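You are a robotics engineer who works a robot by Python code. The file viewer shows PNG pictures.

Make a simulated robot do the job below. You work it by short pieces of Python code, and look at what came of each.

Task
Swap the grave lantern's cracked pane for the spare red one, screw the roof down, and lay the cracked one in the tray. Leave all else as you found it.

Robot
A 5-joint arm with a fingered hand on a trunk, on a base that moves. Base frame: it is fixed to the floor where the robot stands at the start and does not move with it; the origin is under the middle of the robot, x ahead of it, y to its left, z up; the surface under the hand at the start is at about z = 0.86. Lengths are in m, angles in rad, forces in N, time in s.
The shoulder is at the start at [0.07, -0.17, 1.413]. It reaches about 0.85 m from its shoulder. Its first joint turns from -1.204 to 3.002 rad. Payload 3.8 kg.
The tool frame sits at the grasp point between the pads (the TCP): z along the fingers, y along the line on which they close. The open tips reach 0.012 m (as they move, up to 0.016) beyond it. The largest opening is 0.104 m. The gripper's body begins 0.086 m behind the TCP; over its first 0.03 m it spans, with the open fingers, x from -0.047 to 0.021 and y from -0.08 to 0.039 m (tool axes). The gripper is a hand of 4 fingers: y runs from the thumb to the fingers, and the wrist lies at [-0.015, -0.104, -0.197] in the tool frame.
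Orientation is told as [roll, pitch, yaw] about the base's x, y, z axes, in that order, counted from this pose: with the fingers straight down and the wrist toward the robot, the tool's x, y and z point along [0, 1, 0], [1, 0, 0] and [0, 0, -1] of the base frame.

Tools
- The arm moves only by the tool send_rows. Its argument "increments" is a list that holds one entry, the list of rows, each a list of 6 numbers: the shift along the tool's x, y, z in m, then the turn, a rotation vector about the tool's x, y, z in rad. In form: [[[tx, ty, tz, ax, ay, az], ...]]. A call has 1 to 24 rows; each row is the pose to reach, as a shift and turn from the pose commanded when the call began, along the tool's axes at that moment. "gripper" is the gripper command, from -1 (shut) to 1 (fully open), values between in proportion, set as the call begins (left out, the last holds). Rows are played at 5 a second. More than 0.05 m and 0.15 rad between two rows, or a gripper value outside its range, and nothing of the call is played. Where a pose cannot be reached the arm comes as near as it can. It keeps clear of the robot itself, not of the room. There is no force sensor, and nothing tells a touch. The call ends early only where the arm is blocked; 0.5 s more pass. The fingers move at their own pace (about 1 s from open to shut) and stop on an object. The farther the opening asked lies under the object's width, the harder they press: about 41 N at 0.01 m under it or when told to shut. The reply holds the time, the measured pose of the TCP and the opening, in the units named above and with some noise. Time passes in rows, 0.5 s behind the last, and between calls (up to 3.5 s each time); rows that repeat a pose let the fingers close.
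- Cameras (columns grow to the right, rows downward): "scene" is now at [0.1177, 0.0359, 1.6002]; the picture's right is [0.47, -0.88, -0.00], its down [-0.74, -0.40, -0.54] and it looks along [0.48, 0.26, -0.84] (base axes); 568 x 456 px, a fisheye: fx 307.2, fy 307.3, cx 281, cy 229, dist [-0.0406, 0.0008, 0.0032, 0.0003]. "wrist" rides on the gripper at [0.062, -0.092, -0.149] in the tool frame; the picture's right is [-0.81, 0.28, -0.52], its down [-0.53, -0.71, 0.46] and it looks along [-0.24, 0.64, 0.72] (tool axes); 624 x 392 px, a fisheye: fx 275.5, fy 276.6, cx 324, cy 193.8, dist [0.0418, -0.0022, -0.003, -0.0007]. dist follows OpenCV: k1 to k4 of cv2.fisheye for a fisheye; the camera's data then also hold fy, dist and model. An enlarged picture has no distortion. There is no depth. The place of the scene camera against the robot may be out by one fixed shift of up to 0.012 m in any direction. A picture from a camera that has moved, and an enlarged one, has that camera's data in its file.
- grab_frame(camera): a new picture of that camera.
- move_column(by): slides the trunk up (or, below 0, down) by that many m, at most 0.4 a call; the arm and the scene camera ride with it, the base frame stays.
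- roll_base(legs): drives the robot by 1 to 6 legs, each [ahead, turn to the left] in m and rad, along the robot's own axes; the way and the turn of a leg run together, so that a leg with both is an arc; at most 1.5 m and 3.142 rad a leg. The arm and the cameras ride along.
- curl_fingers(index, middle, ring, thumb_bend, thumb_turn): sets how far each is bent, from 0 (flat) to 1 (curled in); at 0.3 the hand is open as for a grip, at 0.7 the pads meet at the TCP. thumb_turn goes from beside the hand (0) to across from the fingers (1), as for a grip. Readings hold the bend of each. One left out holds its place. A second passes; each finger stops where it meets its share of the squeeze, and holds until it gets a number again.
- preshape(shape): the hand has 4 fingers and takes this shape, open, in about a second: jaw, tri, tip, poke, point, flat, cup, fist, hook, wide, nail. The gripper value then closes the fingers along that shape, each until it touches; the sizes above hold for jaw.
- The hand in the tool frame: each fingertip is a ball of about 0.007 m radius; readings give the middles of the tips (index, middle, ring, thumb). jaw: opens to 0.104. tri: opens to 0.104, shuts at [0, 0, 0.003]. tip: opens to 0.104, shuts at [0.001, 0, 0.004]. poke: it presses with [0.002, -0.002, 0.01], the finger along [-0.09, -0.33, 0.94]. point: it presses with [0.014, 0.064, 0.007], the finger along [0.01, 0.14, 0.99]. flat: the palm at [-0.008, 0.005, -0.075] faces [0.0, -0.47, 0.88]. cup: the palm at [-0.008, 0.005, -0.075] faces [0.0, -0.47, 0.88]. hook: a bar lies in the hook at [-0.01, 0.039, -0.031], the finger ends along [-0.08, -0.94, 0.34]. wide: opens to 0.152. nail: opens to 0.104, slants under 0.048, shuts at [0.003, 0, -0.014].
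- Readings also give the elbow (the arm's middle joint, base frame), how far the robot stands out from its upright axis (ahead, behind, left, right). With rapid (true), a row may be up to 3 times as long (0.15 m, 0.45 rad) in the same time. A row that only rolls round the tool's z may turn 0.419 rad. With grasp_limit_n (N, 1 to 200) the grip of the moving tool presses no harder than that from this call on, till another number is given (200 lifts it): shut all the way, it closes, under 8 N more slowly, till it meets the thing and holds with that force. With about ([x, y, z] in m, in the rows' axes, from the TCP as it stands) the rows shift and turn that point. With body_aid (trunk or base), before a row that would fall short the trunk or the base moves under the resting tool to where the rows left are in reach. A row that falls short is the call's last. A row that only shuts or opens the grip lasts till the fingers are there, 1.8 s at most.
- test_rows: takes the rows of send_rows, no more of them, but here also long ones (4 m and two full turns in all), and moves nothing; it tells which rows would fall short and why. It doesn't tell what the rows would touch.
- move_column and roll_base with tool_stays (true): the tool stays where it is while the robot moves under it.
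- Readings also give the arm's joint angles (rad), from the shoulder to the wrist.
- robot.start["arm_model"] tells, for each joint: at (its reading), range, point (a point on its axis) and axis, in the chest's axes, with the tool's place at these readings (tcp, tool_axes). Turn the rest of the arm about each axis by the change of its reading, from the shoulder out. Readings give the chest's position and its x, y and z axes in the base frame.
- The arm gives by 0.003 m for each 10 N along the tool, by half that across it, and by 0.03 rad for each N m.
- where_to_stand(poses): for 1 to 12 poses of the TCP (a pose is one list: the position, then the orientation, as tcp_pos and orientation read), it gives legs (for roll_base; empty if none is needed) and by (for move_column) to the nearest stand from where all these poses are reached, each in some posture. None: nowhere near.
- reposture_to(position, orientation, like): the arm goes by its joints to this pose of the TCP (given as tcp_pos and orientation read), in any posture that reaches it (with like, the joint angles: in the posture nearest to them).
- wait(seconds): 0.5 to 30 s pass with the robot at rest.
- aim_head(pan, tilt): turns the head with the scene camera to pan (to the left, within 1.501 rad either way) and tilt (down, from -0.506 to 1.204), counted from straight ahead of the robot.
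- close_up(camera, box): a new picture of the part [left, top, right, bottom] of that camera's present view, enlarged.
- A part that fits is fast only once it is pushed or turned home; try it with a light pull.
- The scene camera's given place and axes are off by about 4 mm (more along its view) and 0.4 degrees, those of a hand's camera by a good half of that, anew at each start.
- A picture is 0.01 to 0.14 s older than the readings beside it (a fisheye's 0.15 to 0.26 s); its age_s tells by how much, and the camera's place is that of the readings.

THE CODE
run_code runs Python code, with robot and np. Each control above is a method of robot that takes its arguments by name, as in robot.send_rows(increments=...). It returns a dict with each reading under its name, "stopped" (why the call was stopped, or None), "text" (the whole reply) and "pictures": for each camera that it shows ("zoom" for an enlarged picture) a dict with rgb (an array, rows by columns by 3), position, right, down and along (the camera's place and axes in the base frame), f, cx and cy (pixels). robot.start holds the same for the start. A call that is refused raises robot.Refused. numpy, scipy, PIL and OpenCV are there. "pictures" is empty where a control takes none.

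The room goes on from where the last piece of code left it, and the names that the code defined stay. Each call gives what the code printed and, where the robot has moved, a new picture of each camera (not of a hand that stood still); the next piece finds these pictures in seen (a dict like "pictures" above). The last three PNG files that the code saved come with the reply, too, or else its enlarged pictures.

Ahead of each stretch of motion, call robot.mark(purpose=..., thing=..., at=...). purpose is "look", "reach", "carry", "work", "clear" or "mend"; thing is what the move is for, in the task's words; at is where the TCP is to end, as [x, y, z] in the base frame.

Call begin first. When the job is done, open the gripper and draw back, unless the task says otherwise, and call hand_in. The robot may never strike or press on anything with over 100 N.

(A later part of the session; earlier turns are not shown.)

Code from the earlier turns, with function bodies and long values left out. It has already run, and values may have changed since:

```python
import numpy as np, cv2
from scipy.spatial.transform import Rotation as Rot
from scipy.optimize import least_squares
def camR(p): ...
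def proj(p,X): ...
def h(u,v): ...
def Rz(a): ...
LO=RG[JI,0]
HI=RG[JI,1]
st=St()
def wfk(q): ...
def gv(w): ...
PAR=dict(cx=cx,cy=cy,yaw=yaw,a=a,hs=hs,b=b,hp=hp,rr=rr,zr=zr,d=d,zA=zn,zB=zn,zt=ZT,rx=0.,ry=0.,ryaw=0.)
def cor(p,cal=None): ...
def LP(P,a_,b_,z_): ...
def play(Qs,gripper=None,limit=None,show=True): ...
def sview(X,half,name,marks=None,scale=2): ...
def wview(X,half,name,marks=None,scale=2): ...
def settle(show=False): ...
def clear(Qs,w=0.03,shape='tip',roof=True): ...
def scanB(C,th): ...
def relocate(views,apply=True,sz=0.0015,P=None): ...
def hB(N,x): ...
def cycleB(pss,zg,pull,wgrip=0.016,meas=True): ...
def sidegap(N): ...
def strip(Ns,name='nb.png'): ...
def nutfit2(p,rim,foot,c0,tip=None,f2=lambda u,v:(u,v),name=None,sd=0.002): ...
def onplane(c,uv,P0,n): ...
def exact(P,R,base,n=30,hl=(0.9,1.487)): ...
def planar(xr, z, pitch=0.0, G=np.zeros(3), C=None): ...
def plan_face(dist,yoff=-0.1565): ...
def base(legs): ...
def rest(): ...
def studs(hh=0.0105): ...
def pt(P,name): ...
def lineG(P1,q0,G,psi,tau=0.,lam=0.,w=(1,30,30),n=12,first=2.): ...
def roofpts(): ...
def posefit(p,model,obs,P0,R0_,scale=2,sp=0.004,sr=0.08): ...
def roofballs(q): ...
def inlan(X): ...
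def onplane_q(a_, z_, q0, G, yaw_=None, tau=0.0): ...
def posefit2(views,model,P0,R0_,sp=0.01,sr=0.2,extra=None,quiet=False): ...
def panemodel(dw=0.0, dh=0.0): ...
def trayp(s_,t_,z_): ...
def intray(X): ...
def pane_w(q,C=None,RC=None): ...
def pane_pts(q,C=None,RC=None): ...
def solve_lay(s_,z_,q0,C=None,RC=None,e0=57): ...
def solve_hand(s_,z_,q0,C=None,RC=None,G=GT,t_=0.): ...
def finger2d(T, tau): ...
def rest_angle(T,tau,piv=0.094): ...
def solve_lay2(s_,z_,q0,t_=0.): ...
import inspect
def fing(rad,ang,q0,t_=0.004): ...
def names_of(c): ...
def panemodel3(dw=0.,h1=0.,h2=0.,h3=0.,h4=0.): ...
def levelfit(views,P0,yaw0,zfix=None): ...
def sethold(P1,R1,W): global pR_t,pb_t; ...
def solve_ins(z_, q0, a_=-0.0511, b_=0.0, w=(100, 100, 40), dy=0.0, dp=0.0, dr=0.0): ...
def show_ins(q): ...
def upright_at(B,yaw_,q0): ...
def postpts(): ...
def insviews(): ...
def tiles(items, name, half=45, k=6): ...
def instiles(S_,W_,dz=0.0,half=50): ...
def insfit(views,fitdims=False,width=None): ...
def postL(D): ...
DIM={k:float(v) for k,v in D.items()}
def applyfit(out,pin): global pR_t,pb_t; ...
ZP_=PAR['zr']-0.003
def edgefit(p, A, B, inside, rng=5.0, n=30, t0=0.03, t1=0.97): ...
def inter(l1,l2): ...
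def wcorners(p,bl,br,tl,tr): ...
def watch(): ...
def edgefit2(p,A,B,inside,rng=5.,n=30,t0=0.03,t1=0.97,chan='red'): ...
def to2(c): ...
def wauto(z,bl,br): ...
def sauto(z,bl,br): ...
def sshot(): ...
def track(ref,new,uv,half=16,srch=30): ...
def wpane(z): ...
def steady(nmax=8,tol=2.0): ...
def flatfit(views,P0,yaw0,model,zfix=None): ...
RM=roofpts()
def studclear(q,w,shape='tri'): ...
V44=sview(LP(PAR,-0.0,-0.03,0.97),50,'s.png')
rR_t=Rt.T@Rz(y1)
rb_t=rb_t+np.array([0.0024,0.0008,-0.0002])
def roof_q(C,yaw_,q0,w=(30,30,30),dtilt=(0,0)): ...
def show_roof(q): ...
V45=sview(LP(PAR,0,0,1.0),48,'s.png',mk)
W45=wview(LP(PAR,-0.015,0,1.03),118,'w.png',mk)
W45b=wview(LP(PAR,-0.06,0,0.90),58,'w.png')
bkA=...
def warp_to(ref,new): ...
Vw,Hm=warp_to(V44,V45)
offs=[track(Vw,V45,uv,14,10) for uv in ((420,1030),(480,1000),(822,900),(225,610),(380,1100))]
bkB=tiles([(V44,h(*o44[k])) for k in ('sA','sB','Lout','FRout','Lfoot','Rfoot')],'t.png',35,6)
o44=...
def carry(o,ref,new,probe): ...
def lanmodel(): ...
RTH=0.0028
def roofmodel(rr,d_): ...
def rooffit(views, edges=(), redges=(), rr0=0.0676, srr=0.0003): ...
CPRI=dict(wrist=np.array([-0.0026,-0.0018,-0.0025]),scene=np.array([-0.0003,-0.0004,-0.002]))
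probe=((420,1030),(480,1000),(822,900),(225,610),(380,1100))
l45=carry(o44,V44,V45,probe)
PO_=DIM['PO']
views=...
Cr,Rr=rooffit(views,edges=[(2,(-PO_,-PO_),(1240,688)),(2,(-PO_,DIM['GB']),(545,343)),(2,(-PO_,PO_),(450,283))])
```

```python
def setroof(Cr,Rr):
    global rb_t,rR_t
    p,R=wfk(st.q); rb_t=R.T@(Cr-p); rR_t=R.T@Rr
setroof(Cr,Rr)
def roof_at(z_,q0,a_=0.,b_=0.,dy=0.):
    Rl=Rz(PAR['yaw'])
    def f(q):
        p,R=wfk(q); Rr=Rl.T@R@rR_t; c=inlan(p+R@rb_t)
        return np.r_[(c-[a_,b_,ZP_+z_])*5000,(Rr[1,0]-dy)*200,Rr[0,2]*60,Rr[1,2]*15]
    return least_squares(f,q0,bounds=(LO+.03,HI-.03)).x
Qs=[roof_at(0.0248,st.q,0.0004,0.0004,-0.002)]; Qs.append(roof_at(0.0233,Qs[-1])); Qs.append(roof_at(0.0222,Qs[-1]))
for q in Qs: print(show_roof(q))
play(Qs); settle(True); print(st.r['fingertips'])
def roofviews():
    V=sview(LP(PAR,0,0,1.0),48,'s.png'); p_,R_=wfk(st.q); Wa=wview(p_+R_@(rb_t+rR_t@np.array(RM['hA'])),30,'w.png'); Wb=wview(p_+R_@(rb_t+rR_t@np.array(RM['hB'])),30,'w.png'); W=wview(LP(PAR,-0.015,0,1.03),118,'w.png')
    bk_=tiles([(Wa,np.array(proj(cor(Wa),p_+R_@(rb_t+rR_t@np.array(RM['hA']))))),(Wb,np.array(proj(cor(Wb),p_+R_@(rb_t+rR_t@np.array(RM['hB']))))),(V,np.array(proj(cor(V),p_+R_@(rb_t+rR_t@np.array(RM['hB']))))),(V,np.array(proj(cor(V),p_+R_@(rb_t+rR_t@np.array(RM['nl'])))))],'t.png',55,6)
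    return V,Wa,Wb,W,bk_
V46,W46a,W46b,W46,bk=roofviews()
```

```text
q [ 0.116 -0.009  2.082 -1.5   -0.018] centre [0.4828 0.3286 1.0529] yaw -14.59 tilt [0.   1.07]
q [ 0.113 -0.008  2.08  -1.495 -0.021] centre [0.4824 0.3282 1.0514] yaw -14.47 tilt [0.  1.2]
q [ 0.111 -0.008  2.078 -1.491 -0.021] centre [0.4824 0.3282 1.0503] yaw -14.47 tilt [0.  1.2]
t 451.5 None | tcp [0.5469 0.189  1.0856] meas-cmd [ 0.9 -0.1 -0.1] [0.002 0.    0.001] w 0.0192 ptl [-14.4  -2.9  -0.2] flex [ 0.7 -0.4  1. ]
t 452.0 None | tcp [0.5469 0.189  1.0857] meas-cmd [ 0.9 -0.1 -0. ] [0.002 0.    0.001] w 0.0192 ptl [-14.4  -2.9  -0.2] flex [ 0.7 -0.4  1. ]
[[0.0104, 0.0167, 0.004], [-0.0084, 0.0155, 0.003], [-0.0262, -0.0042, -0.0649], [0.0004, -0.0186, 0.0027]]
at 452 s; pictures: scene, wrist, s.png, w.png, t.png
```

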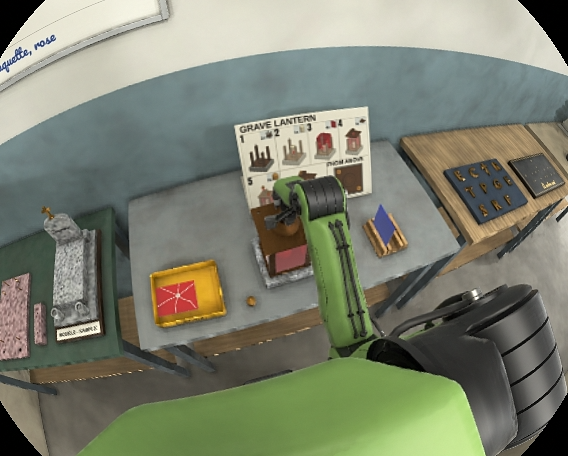

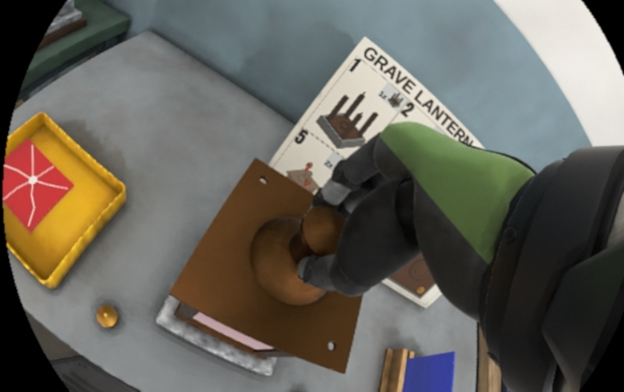

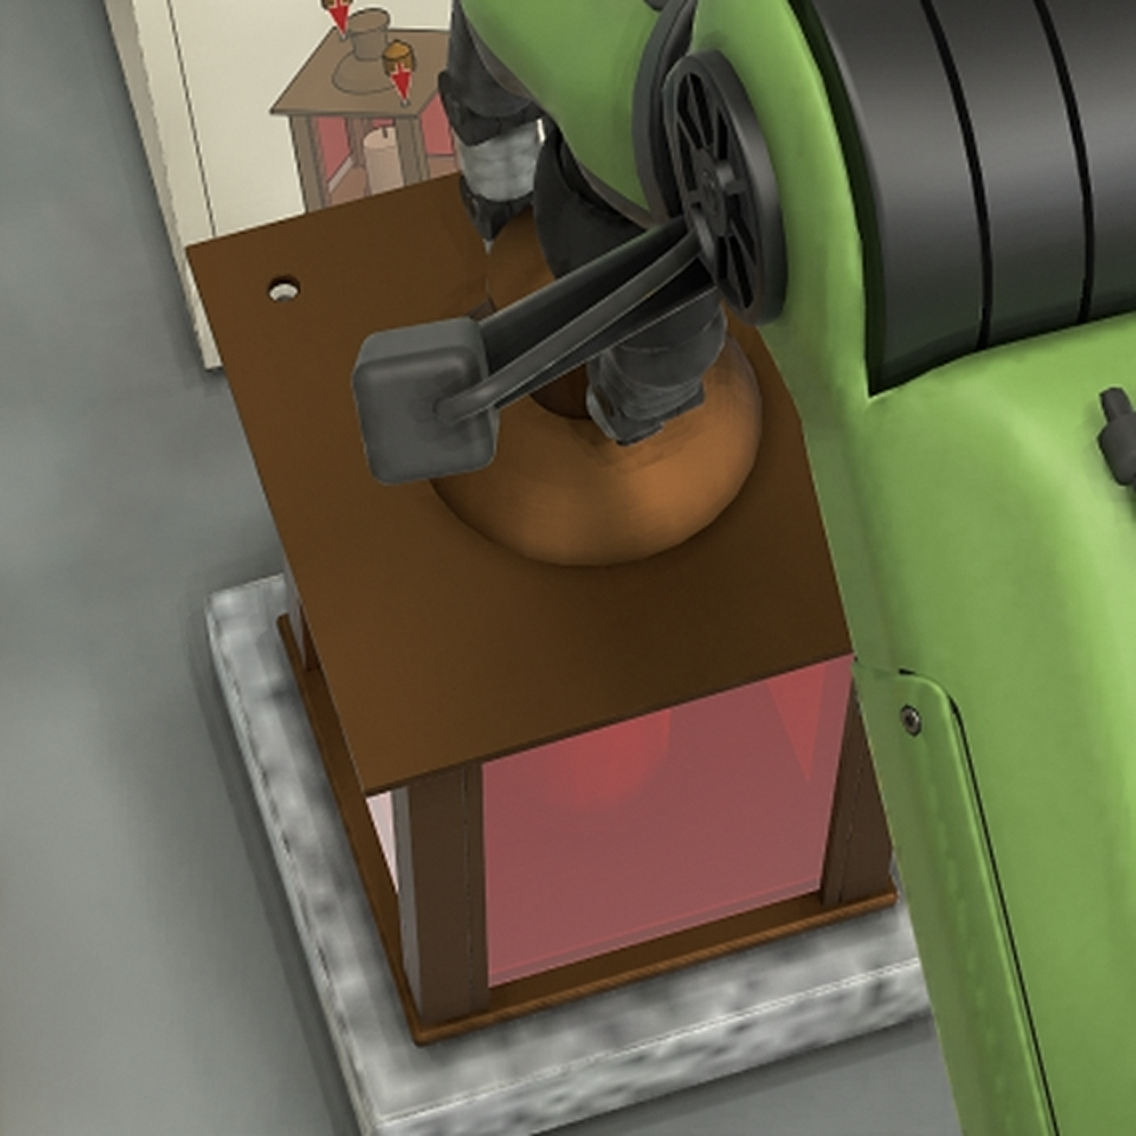

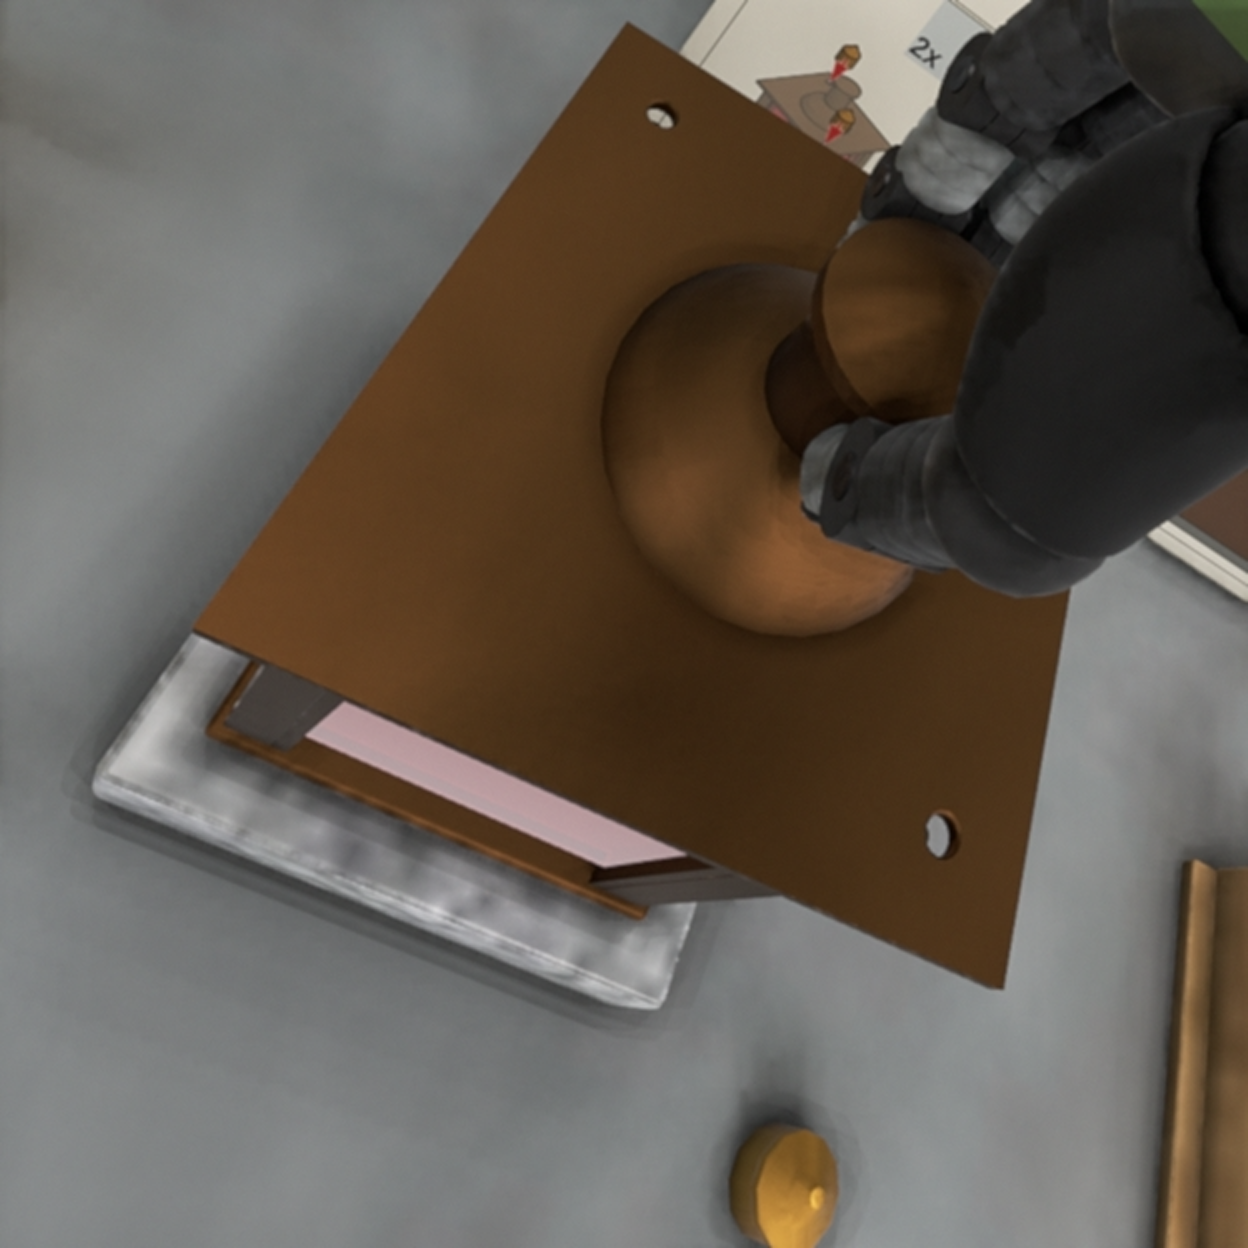

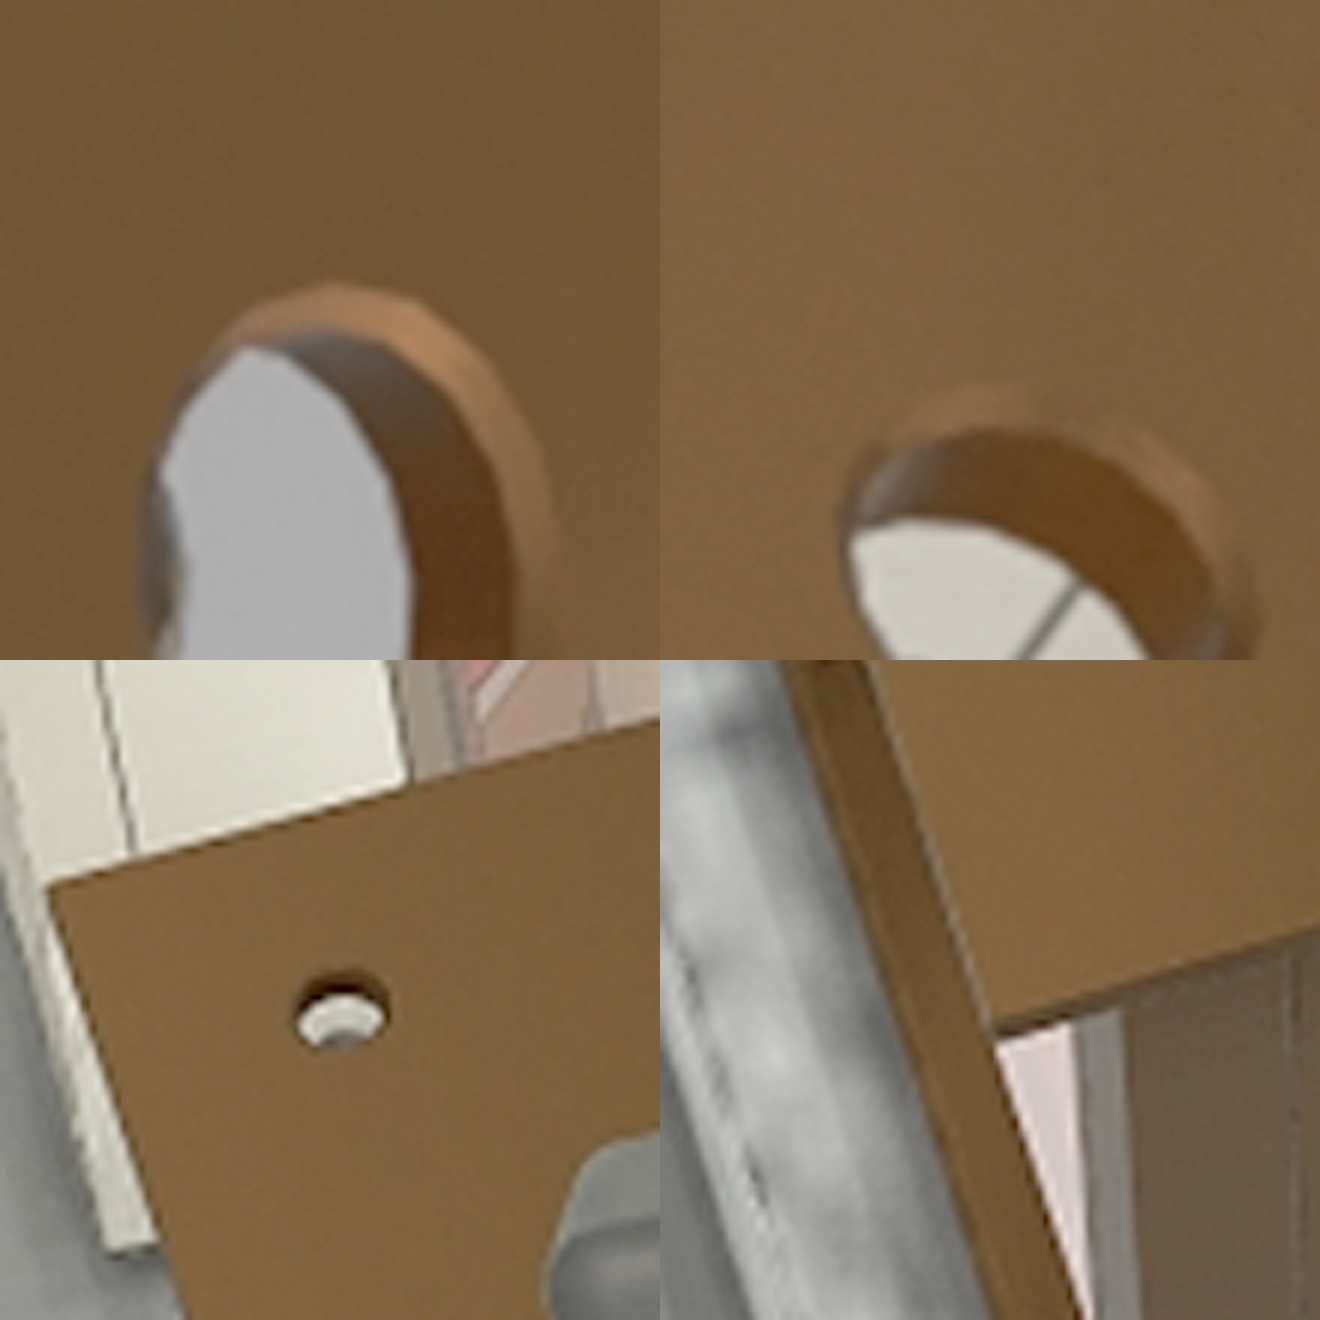

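```python
def blob(p,uv,half=40,th=None):
    im=np.asarray(p['rgb']).astype(float); x,y=[int(v) for v in uv]; sub=im[y-half:y+half,x-half:x+half,2]; m=sub>(sub.min()+sub.max())/2; ys,xs=np.nonzero(m); return np.array([x-half+xs.mean(),y-half+ys.mean()])
p_,R_=wfk(st.q); hA_=p_+R_@(rb_t+rR_t@np.array(RM['hA'])); hB_=p_+R_@(rb_t+rR_t@np.array(RM['hB']))
a=blob(W46a,np.array(proj(cor(W46a),hA_))+[-10,40],50); b=blob(W46b,np.array(proj(cor(W46b),hB_))+[0,50],45); print(a,b)
bk=tiles([(W46a,a),(W46b,b),(V46,h(284,292)),(W46,h(660,116))],'t.png',55,6)
W46c=wview(LP(PAR,-0.06,0,0.90),58,'w.png')
```

```text
[300.79   299.8401] [328.4128 339.0839]
at 452 s; pictures: t.png, w.png
```

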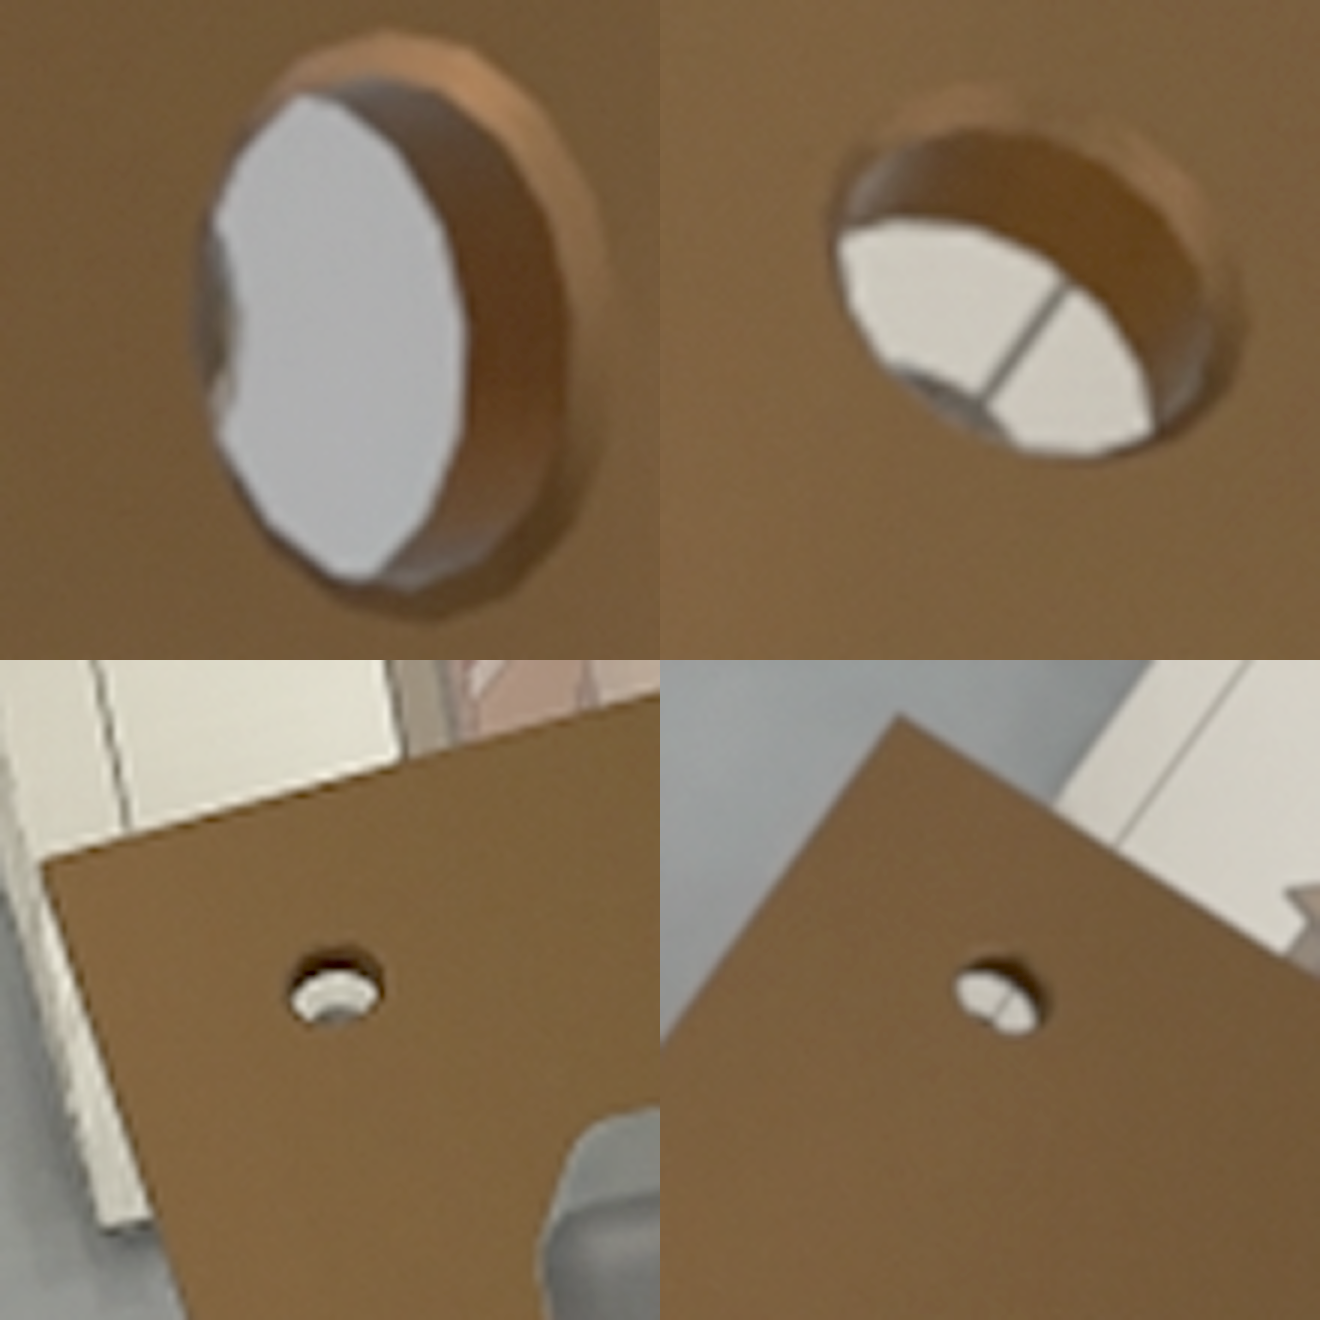

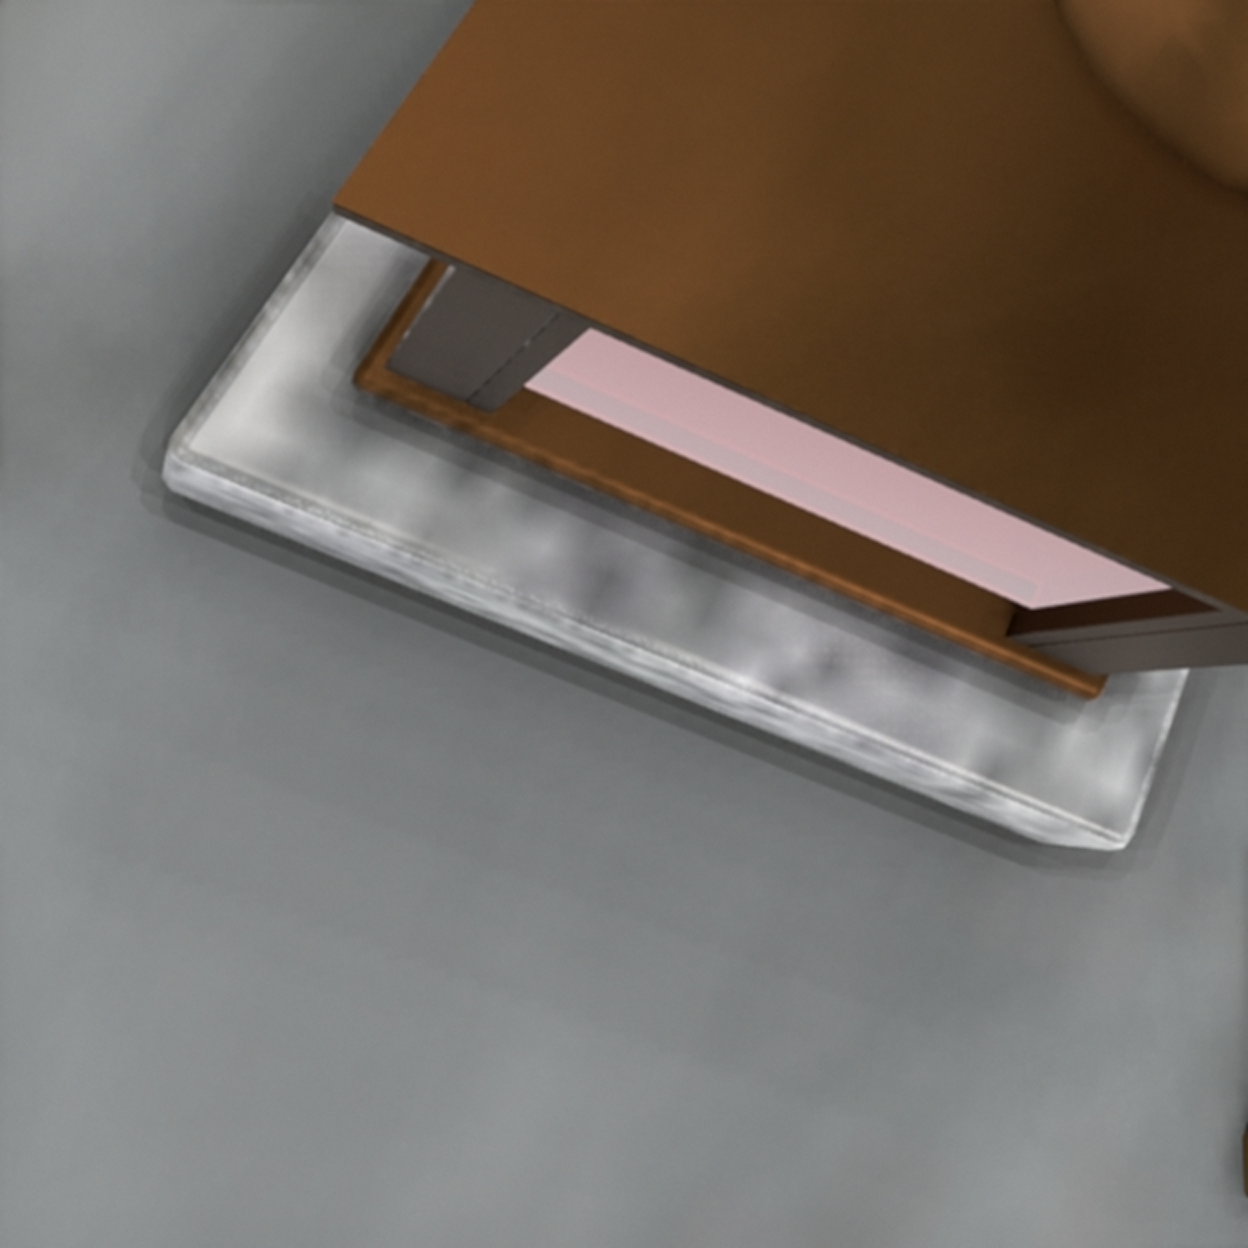

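```python
Qs=[]; q=st.q
for z_ in (0.0205,0.018,0.0155,0.013):
    q=roof_at(z_,q); Qs.append(q)
play(Qs); settle(True); print(st.r['fingertips'])
V47=sview(LP(PAR,0,0,1.0),48,'s.png'); W47=wview(LP(PAR,-0.015,0,1.03),118,'w.png')
```

```text
t 453.2 None | tcp [0.5476 0.1885 1.0771] meas-cmd [ 1.6 -0.6  0.6] [0.001 0.001 0.   ] w 0.0192 ptl [-14.4  -2.9  -0.3] flex [ 0.7 -0.4  1. ]
t 453.7 None | tcp [0.5476 0.1884 1.0772] meas-cmd [ 1.6 -0.7  0.7] [0.001 0.001 0.   ] w 0.0192 ptl [-14.4  -2.9  -0.3] flex [ 0.7 -0.4  1. ]
[[0.0104, 0.0167, 0.004], [-0.0084, 0.0155, 0.003], [-0.0262, -0.0042, -0.0649], [0.0004, -0.0186, 0.0027]]
at 454 s; pictures: scene, wrist, s.png, w.png
```

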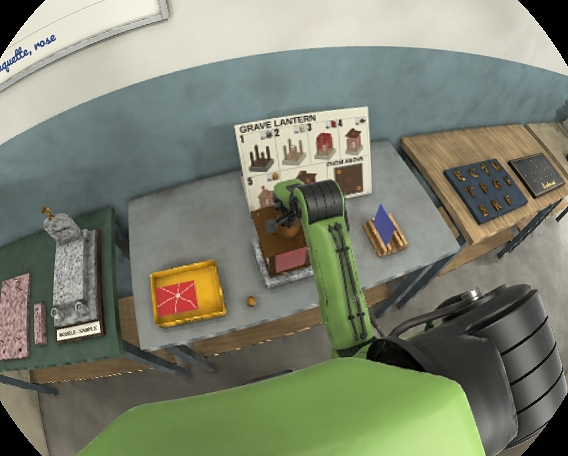

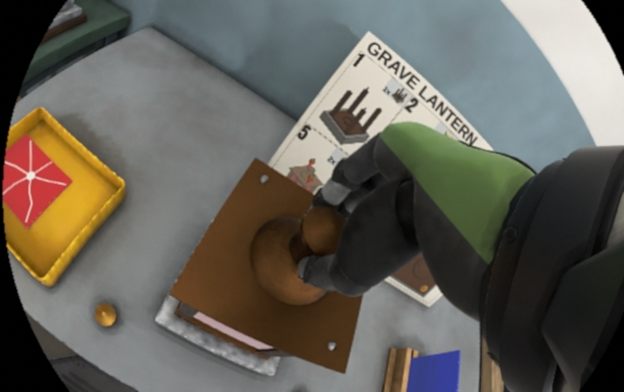

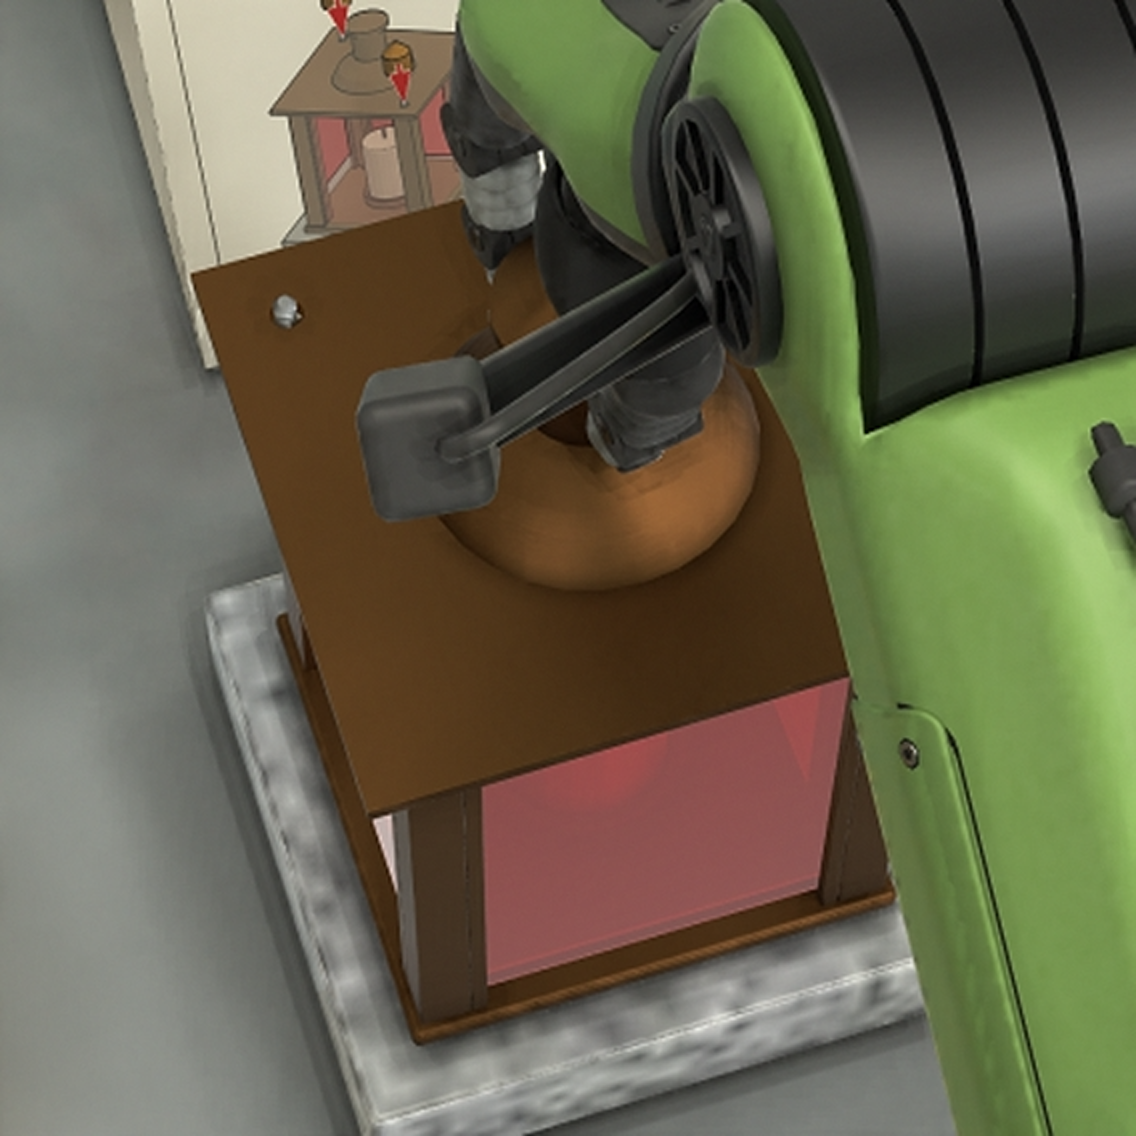

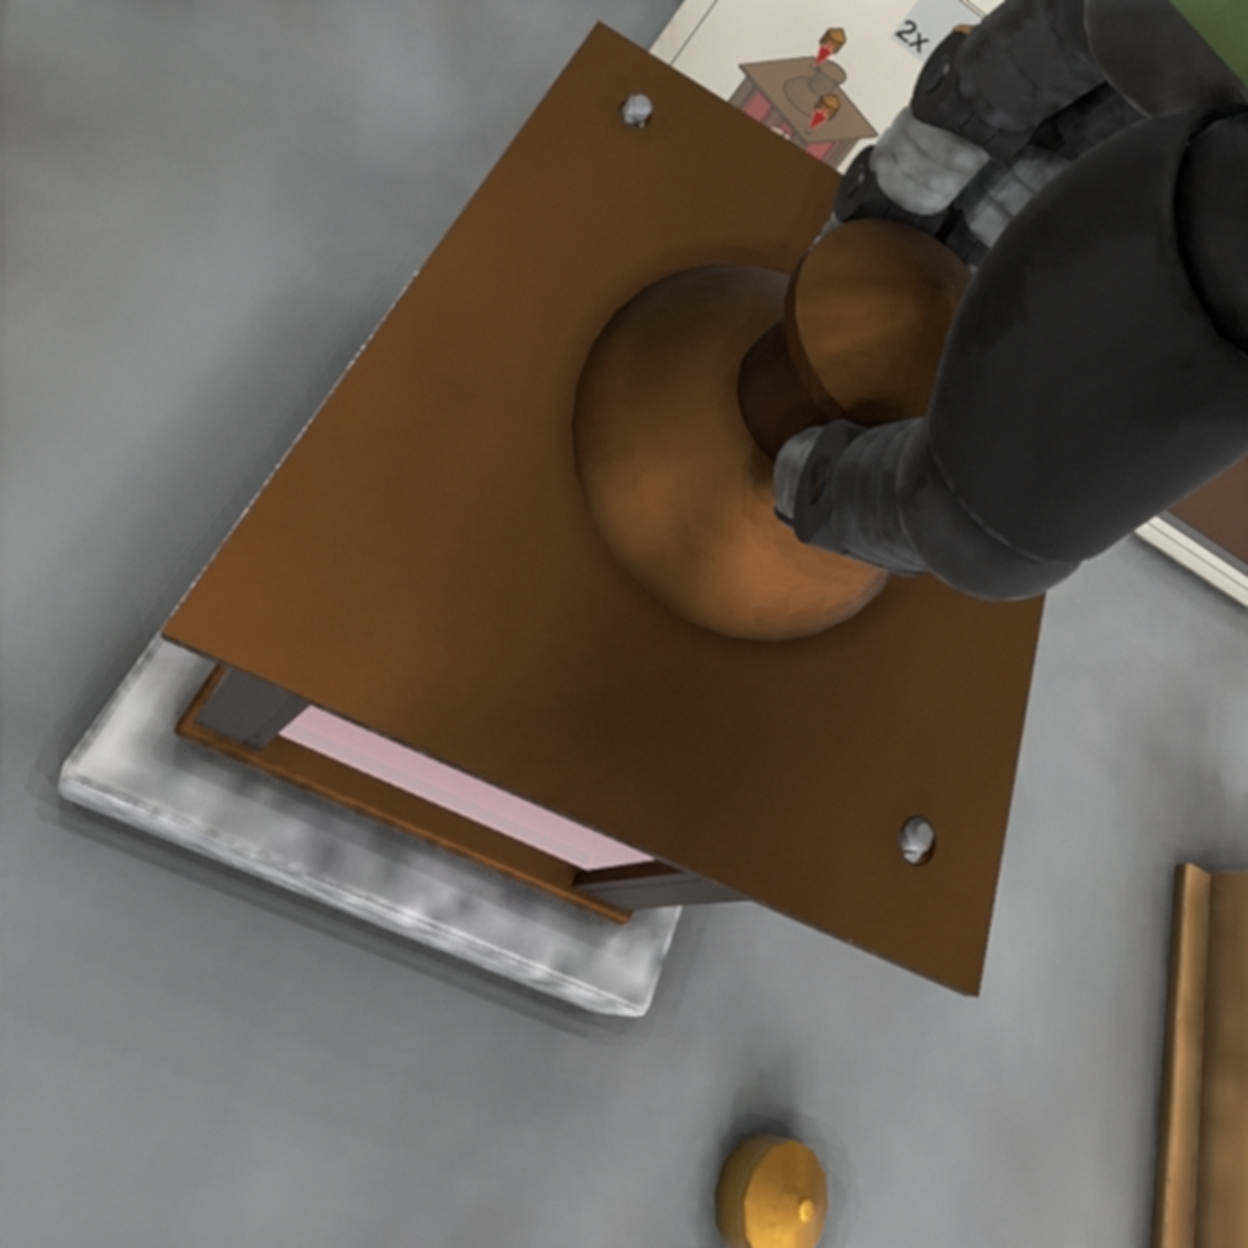

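```python
Qs=[]; q=st.q
for z_ in (0.011,0.008,0.005,0.003,0.0018):
    q=roof_at(z_,q); Qs.append(q)
play(Qs)
robot.mark(purpose='clear',thing='roof',at=[float(v) for v in LP(PAR,0,0,1.12)])
Qs=[q.copy(),q.copy()]
for z_ in (0.004,0.012,0.027,0.045,0.058):
    q=roof_at(z_,q); Qs.append(q)
play(Qs,gripper=gv(0.062)); settle(True)
V48=sview(LP(PAR,0,0,1.0),48,'s.png'); W48=wview(LP(PAR,-0.015,0,1.0),100,'w.png')
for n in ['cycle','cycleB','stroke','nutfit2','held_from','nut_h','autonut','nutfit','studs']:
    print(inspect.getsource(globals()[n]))
```

```text
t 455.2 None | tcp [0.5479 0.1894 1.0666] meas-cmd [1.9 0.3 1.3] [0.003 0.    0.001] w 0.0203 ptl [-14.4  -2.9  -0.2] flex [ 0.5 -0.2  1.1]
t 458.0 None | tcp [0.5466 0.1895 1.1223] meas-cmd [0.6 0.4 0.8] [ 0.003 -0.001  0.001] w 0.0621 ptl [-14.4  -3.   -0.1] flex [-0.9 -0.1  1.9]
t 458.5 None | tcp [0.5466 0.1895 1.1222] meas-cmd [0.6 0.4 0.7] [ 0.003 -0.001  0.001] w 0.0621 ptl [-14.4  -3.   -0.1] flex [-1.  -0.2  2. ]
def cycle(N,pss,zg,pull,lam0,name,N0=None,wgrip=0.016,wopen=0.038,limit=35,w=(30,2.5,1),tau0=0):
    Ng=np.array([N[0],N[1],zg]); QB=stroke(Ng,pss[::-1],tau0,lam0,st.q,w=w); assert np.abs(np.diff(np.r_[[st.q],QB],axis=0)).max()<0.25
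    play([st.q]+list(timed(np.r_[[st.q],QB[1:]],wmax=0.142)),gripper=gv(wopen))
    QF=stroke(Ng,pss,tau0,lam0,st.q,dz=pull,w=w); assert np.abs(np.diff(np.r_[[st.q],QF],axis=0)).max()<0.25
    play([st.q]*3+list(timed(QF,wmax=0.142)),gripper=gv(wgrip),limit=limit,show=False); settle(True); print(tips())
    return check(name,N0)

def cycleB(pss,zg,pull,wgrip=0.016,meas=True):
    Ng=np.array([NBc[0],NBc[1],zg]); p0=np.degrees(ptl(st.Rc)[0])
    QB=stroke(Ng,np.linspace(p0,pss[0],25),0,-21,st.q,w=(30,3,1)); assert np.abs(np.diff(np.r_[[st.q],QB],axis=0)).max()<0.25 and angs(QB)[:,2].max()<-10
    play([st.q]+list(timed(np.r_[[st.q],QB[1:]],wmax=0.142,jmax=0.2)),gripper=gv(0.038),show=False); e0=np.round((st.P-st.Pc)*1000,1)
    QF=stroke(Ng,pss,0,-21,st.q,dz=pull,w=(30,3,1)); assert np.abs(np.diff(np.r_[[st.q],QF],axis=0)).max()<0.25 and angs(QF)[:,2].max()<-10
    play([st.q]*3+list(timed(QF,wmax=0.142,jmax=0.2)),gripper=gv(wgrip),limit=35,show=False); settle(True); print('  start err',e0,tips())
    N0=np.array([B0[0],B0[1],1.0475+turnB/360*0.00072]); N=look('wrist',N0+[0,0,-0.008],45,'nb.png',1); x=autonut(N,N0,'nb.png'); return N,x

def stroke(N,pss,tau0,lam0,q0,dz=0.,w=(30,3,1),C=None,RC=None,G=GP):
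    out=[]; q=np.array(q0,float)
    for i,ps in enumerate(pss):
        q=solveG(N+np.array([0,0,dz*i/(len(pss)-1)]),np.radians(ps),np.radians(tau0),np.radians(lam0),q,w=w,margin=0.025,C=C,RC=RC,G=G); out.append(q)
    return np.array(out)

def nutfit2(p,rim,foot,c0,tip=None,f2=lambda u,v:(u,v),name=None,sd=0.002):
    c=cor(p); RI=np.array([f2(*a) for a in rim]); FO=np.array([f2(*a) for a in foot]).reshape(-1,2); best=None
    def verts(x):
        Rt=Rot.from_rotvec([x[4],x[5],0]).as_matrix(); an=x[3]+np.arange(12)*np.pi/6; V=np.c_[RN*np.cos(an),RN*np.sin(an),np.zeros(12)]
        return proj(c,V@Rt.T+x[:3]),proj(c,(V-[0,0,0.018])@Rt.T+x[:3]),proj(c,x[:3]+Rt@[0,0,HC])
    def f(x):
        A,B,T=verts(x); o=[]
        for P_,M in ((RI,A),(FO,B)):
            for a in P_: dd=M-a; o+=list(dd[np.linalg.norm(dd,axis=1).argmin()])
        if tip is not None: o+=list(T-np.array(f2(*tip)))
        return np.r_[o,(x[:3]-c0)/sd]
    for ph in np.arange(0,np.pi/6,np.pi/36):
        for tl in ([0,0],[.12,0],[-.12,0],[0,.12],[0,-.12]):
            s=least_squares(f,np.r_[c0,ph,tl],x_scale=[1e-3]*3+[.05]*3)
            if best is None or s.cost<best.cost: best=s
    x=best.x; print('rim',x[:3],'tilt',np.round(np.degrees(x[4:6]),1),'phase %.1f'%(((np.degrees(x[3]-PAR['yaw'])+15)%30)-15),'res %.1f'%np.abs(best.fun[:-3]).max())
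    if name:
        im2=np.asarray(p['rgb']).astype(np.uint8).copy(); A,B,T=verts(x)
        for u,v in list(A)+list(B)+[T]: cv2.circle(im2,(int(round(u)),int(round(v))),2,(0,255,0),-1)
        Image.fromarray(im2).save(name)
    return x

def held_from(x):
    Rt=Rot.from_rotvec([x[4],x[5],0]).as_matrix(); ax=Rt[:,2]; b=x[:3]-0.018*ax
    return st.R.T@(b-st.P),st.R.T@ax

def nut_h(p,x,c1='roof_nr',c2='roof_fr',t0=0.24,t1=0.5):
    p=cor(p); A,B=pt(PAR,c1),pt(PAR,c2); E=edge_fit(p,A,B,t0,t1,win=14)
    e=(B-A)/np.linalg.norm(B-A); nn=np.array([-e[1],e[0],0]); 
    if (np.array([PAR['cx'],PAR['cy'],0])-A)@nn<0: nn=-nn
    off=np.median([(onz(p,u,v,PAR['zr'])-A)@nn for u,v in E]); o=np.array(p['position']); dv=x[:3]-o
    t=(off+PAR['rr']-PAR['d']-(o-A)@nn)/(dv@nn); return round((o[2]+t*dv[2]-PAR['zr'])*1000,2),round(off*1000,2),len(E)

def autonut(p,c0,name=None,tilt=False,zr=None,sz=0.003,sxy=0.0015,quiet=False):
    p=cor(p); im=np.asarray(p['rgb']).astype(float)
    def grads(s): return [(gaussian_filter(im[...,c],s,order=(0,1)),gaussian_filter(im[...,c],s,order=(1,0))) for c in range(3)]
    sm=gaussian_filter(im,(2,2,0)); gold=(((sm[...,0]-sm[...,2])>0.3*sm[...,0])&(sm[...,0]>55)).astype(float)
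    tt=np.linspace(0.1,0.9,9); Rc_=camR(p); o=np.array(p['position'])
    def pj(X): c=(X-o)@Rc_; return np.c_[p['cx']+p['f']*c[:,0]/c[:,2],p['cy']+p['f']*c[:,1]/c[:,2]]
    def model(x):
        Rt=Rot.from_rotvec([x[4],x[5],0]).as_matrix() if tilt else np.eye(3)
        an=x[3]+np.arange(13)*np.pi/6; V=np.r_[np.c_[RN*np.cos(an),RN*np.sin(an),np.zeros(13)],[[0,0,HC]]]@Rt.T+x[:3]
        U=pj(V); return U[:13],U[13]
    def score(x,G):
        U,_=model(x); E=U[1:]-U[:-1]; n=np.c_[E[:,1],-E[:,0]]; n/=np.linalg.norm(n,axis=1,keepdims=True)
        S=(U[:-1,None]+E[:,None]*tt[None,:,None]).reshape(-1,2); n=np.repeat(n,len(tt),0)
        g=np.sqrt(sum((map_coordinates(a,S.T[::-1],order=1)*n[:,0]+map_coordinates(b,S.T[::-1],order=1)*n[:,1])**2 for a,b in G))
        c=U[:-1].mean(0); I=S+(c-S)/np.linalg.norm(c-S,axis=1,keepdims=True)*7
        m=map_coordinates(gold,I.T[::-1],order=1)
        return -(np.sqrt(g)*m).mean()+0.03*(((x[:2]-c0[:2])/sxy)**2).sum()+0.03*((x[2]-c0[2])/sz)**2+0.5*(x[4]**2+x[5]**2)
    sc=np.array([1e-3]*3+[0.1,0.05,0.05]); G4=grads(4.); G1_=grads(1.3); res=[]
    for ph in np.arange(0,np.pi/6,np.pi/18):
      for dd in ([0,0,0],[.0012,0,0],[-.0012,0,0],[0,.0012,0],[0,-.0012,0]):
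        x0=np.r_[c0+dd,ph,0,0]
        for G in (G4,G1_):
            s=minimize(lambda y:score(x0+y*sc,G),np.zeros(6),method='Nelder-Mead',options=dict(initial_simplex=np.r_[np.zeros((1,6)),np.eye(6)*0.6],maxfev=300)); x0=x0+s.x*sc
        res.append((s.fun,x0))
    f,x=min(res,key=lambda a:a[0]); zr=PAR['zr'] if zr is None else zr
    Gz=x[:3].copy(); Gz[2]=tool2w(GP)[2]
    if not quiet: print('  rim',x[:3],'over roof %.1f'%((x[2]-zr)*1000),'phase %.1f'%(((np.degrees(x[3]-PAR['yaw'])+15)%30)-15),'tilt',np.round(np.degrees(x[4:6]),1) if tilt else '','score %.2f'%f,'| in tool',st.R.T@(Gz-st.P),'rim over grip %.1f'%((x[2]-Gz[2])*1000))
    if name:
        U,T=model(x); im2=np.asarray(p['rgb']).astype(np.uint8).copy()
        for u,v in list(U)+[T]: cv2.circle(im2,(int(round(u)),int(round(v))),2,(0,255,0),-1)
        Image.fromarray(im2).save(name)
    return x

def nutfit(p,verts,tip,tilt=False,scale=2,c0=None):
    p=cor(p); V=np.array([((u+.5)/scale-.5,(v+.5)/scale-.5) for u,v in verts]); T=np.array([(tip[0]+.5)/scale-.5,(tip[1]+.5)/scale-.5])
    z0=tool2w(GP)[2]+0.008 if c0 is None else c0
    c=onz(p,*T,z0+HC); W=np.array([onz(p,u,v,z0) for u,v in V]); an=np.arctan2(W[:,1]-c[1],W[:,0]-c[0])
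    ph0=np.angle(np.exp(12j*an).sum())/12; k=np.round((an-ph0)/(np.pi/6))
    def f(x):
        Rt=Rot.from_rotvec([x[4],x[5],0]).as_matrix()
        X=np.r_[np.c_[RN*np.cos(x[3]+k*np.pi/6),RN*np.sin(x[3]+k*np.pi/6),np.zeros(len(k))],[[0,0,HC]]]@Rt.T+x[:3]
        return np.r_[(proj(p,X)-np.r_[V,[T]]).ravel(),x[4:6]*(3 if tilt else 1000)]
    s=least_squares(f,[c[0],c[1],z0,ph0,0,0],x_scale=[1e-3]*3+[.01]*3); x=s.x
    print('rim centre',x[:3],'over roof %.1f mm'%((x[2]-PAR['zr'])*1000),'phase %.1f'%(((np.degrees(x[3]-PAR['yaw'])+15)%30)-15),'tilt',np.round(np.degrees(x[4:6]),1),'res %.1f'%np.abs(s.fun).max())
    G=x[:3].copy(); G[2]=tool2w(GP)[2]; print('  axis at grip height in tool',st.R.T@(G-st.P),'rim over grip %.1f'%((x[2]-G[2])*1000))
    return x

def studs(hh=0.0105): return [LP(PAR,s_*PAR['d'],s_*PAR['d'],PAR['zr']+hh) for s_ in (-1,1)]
at 458 s; pictures: scene, wrist, s.png, w.png
```

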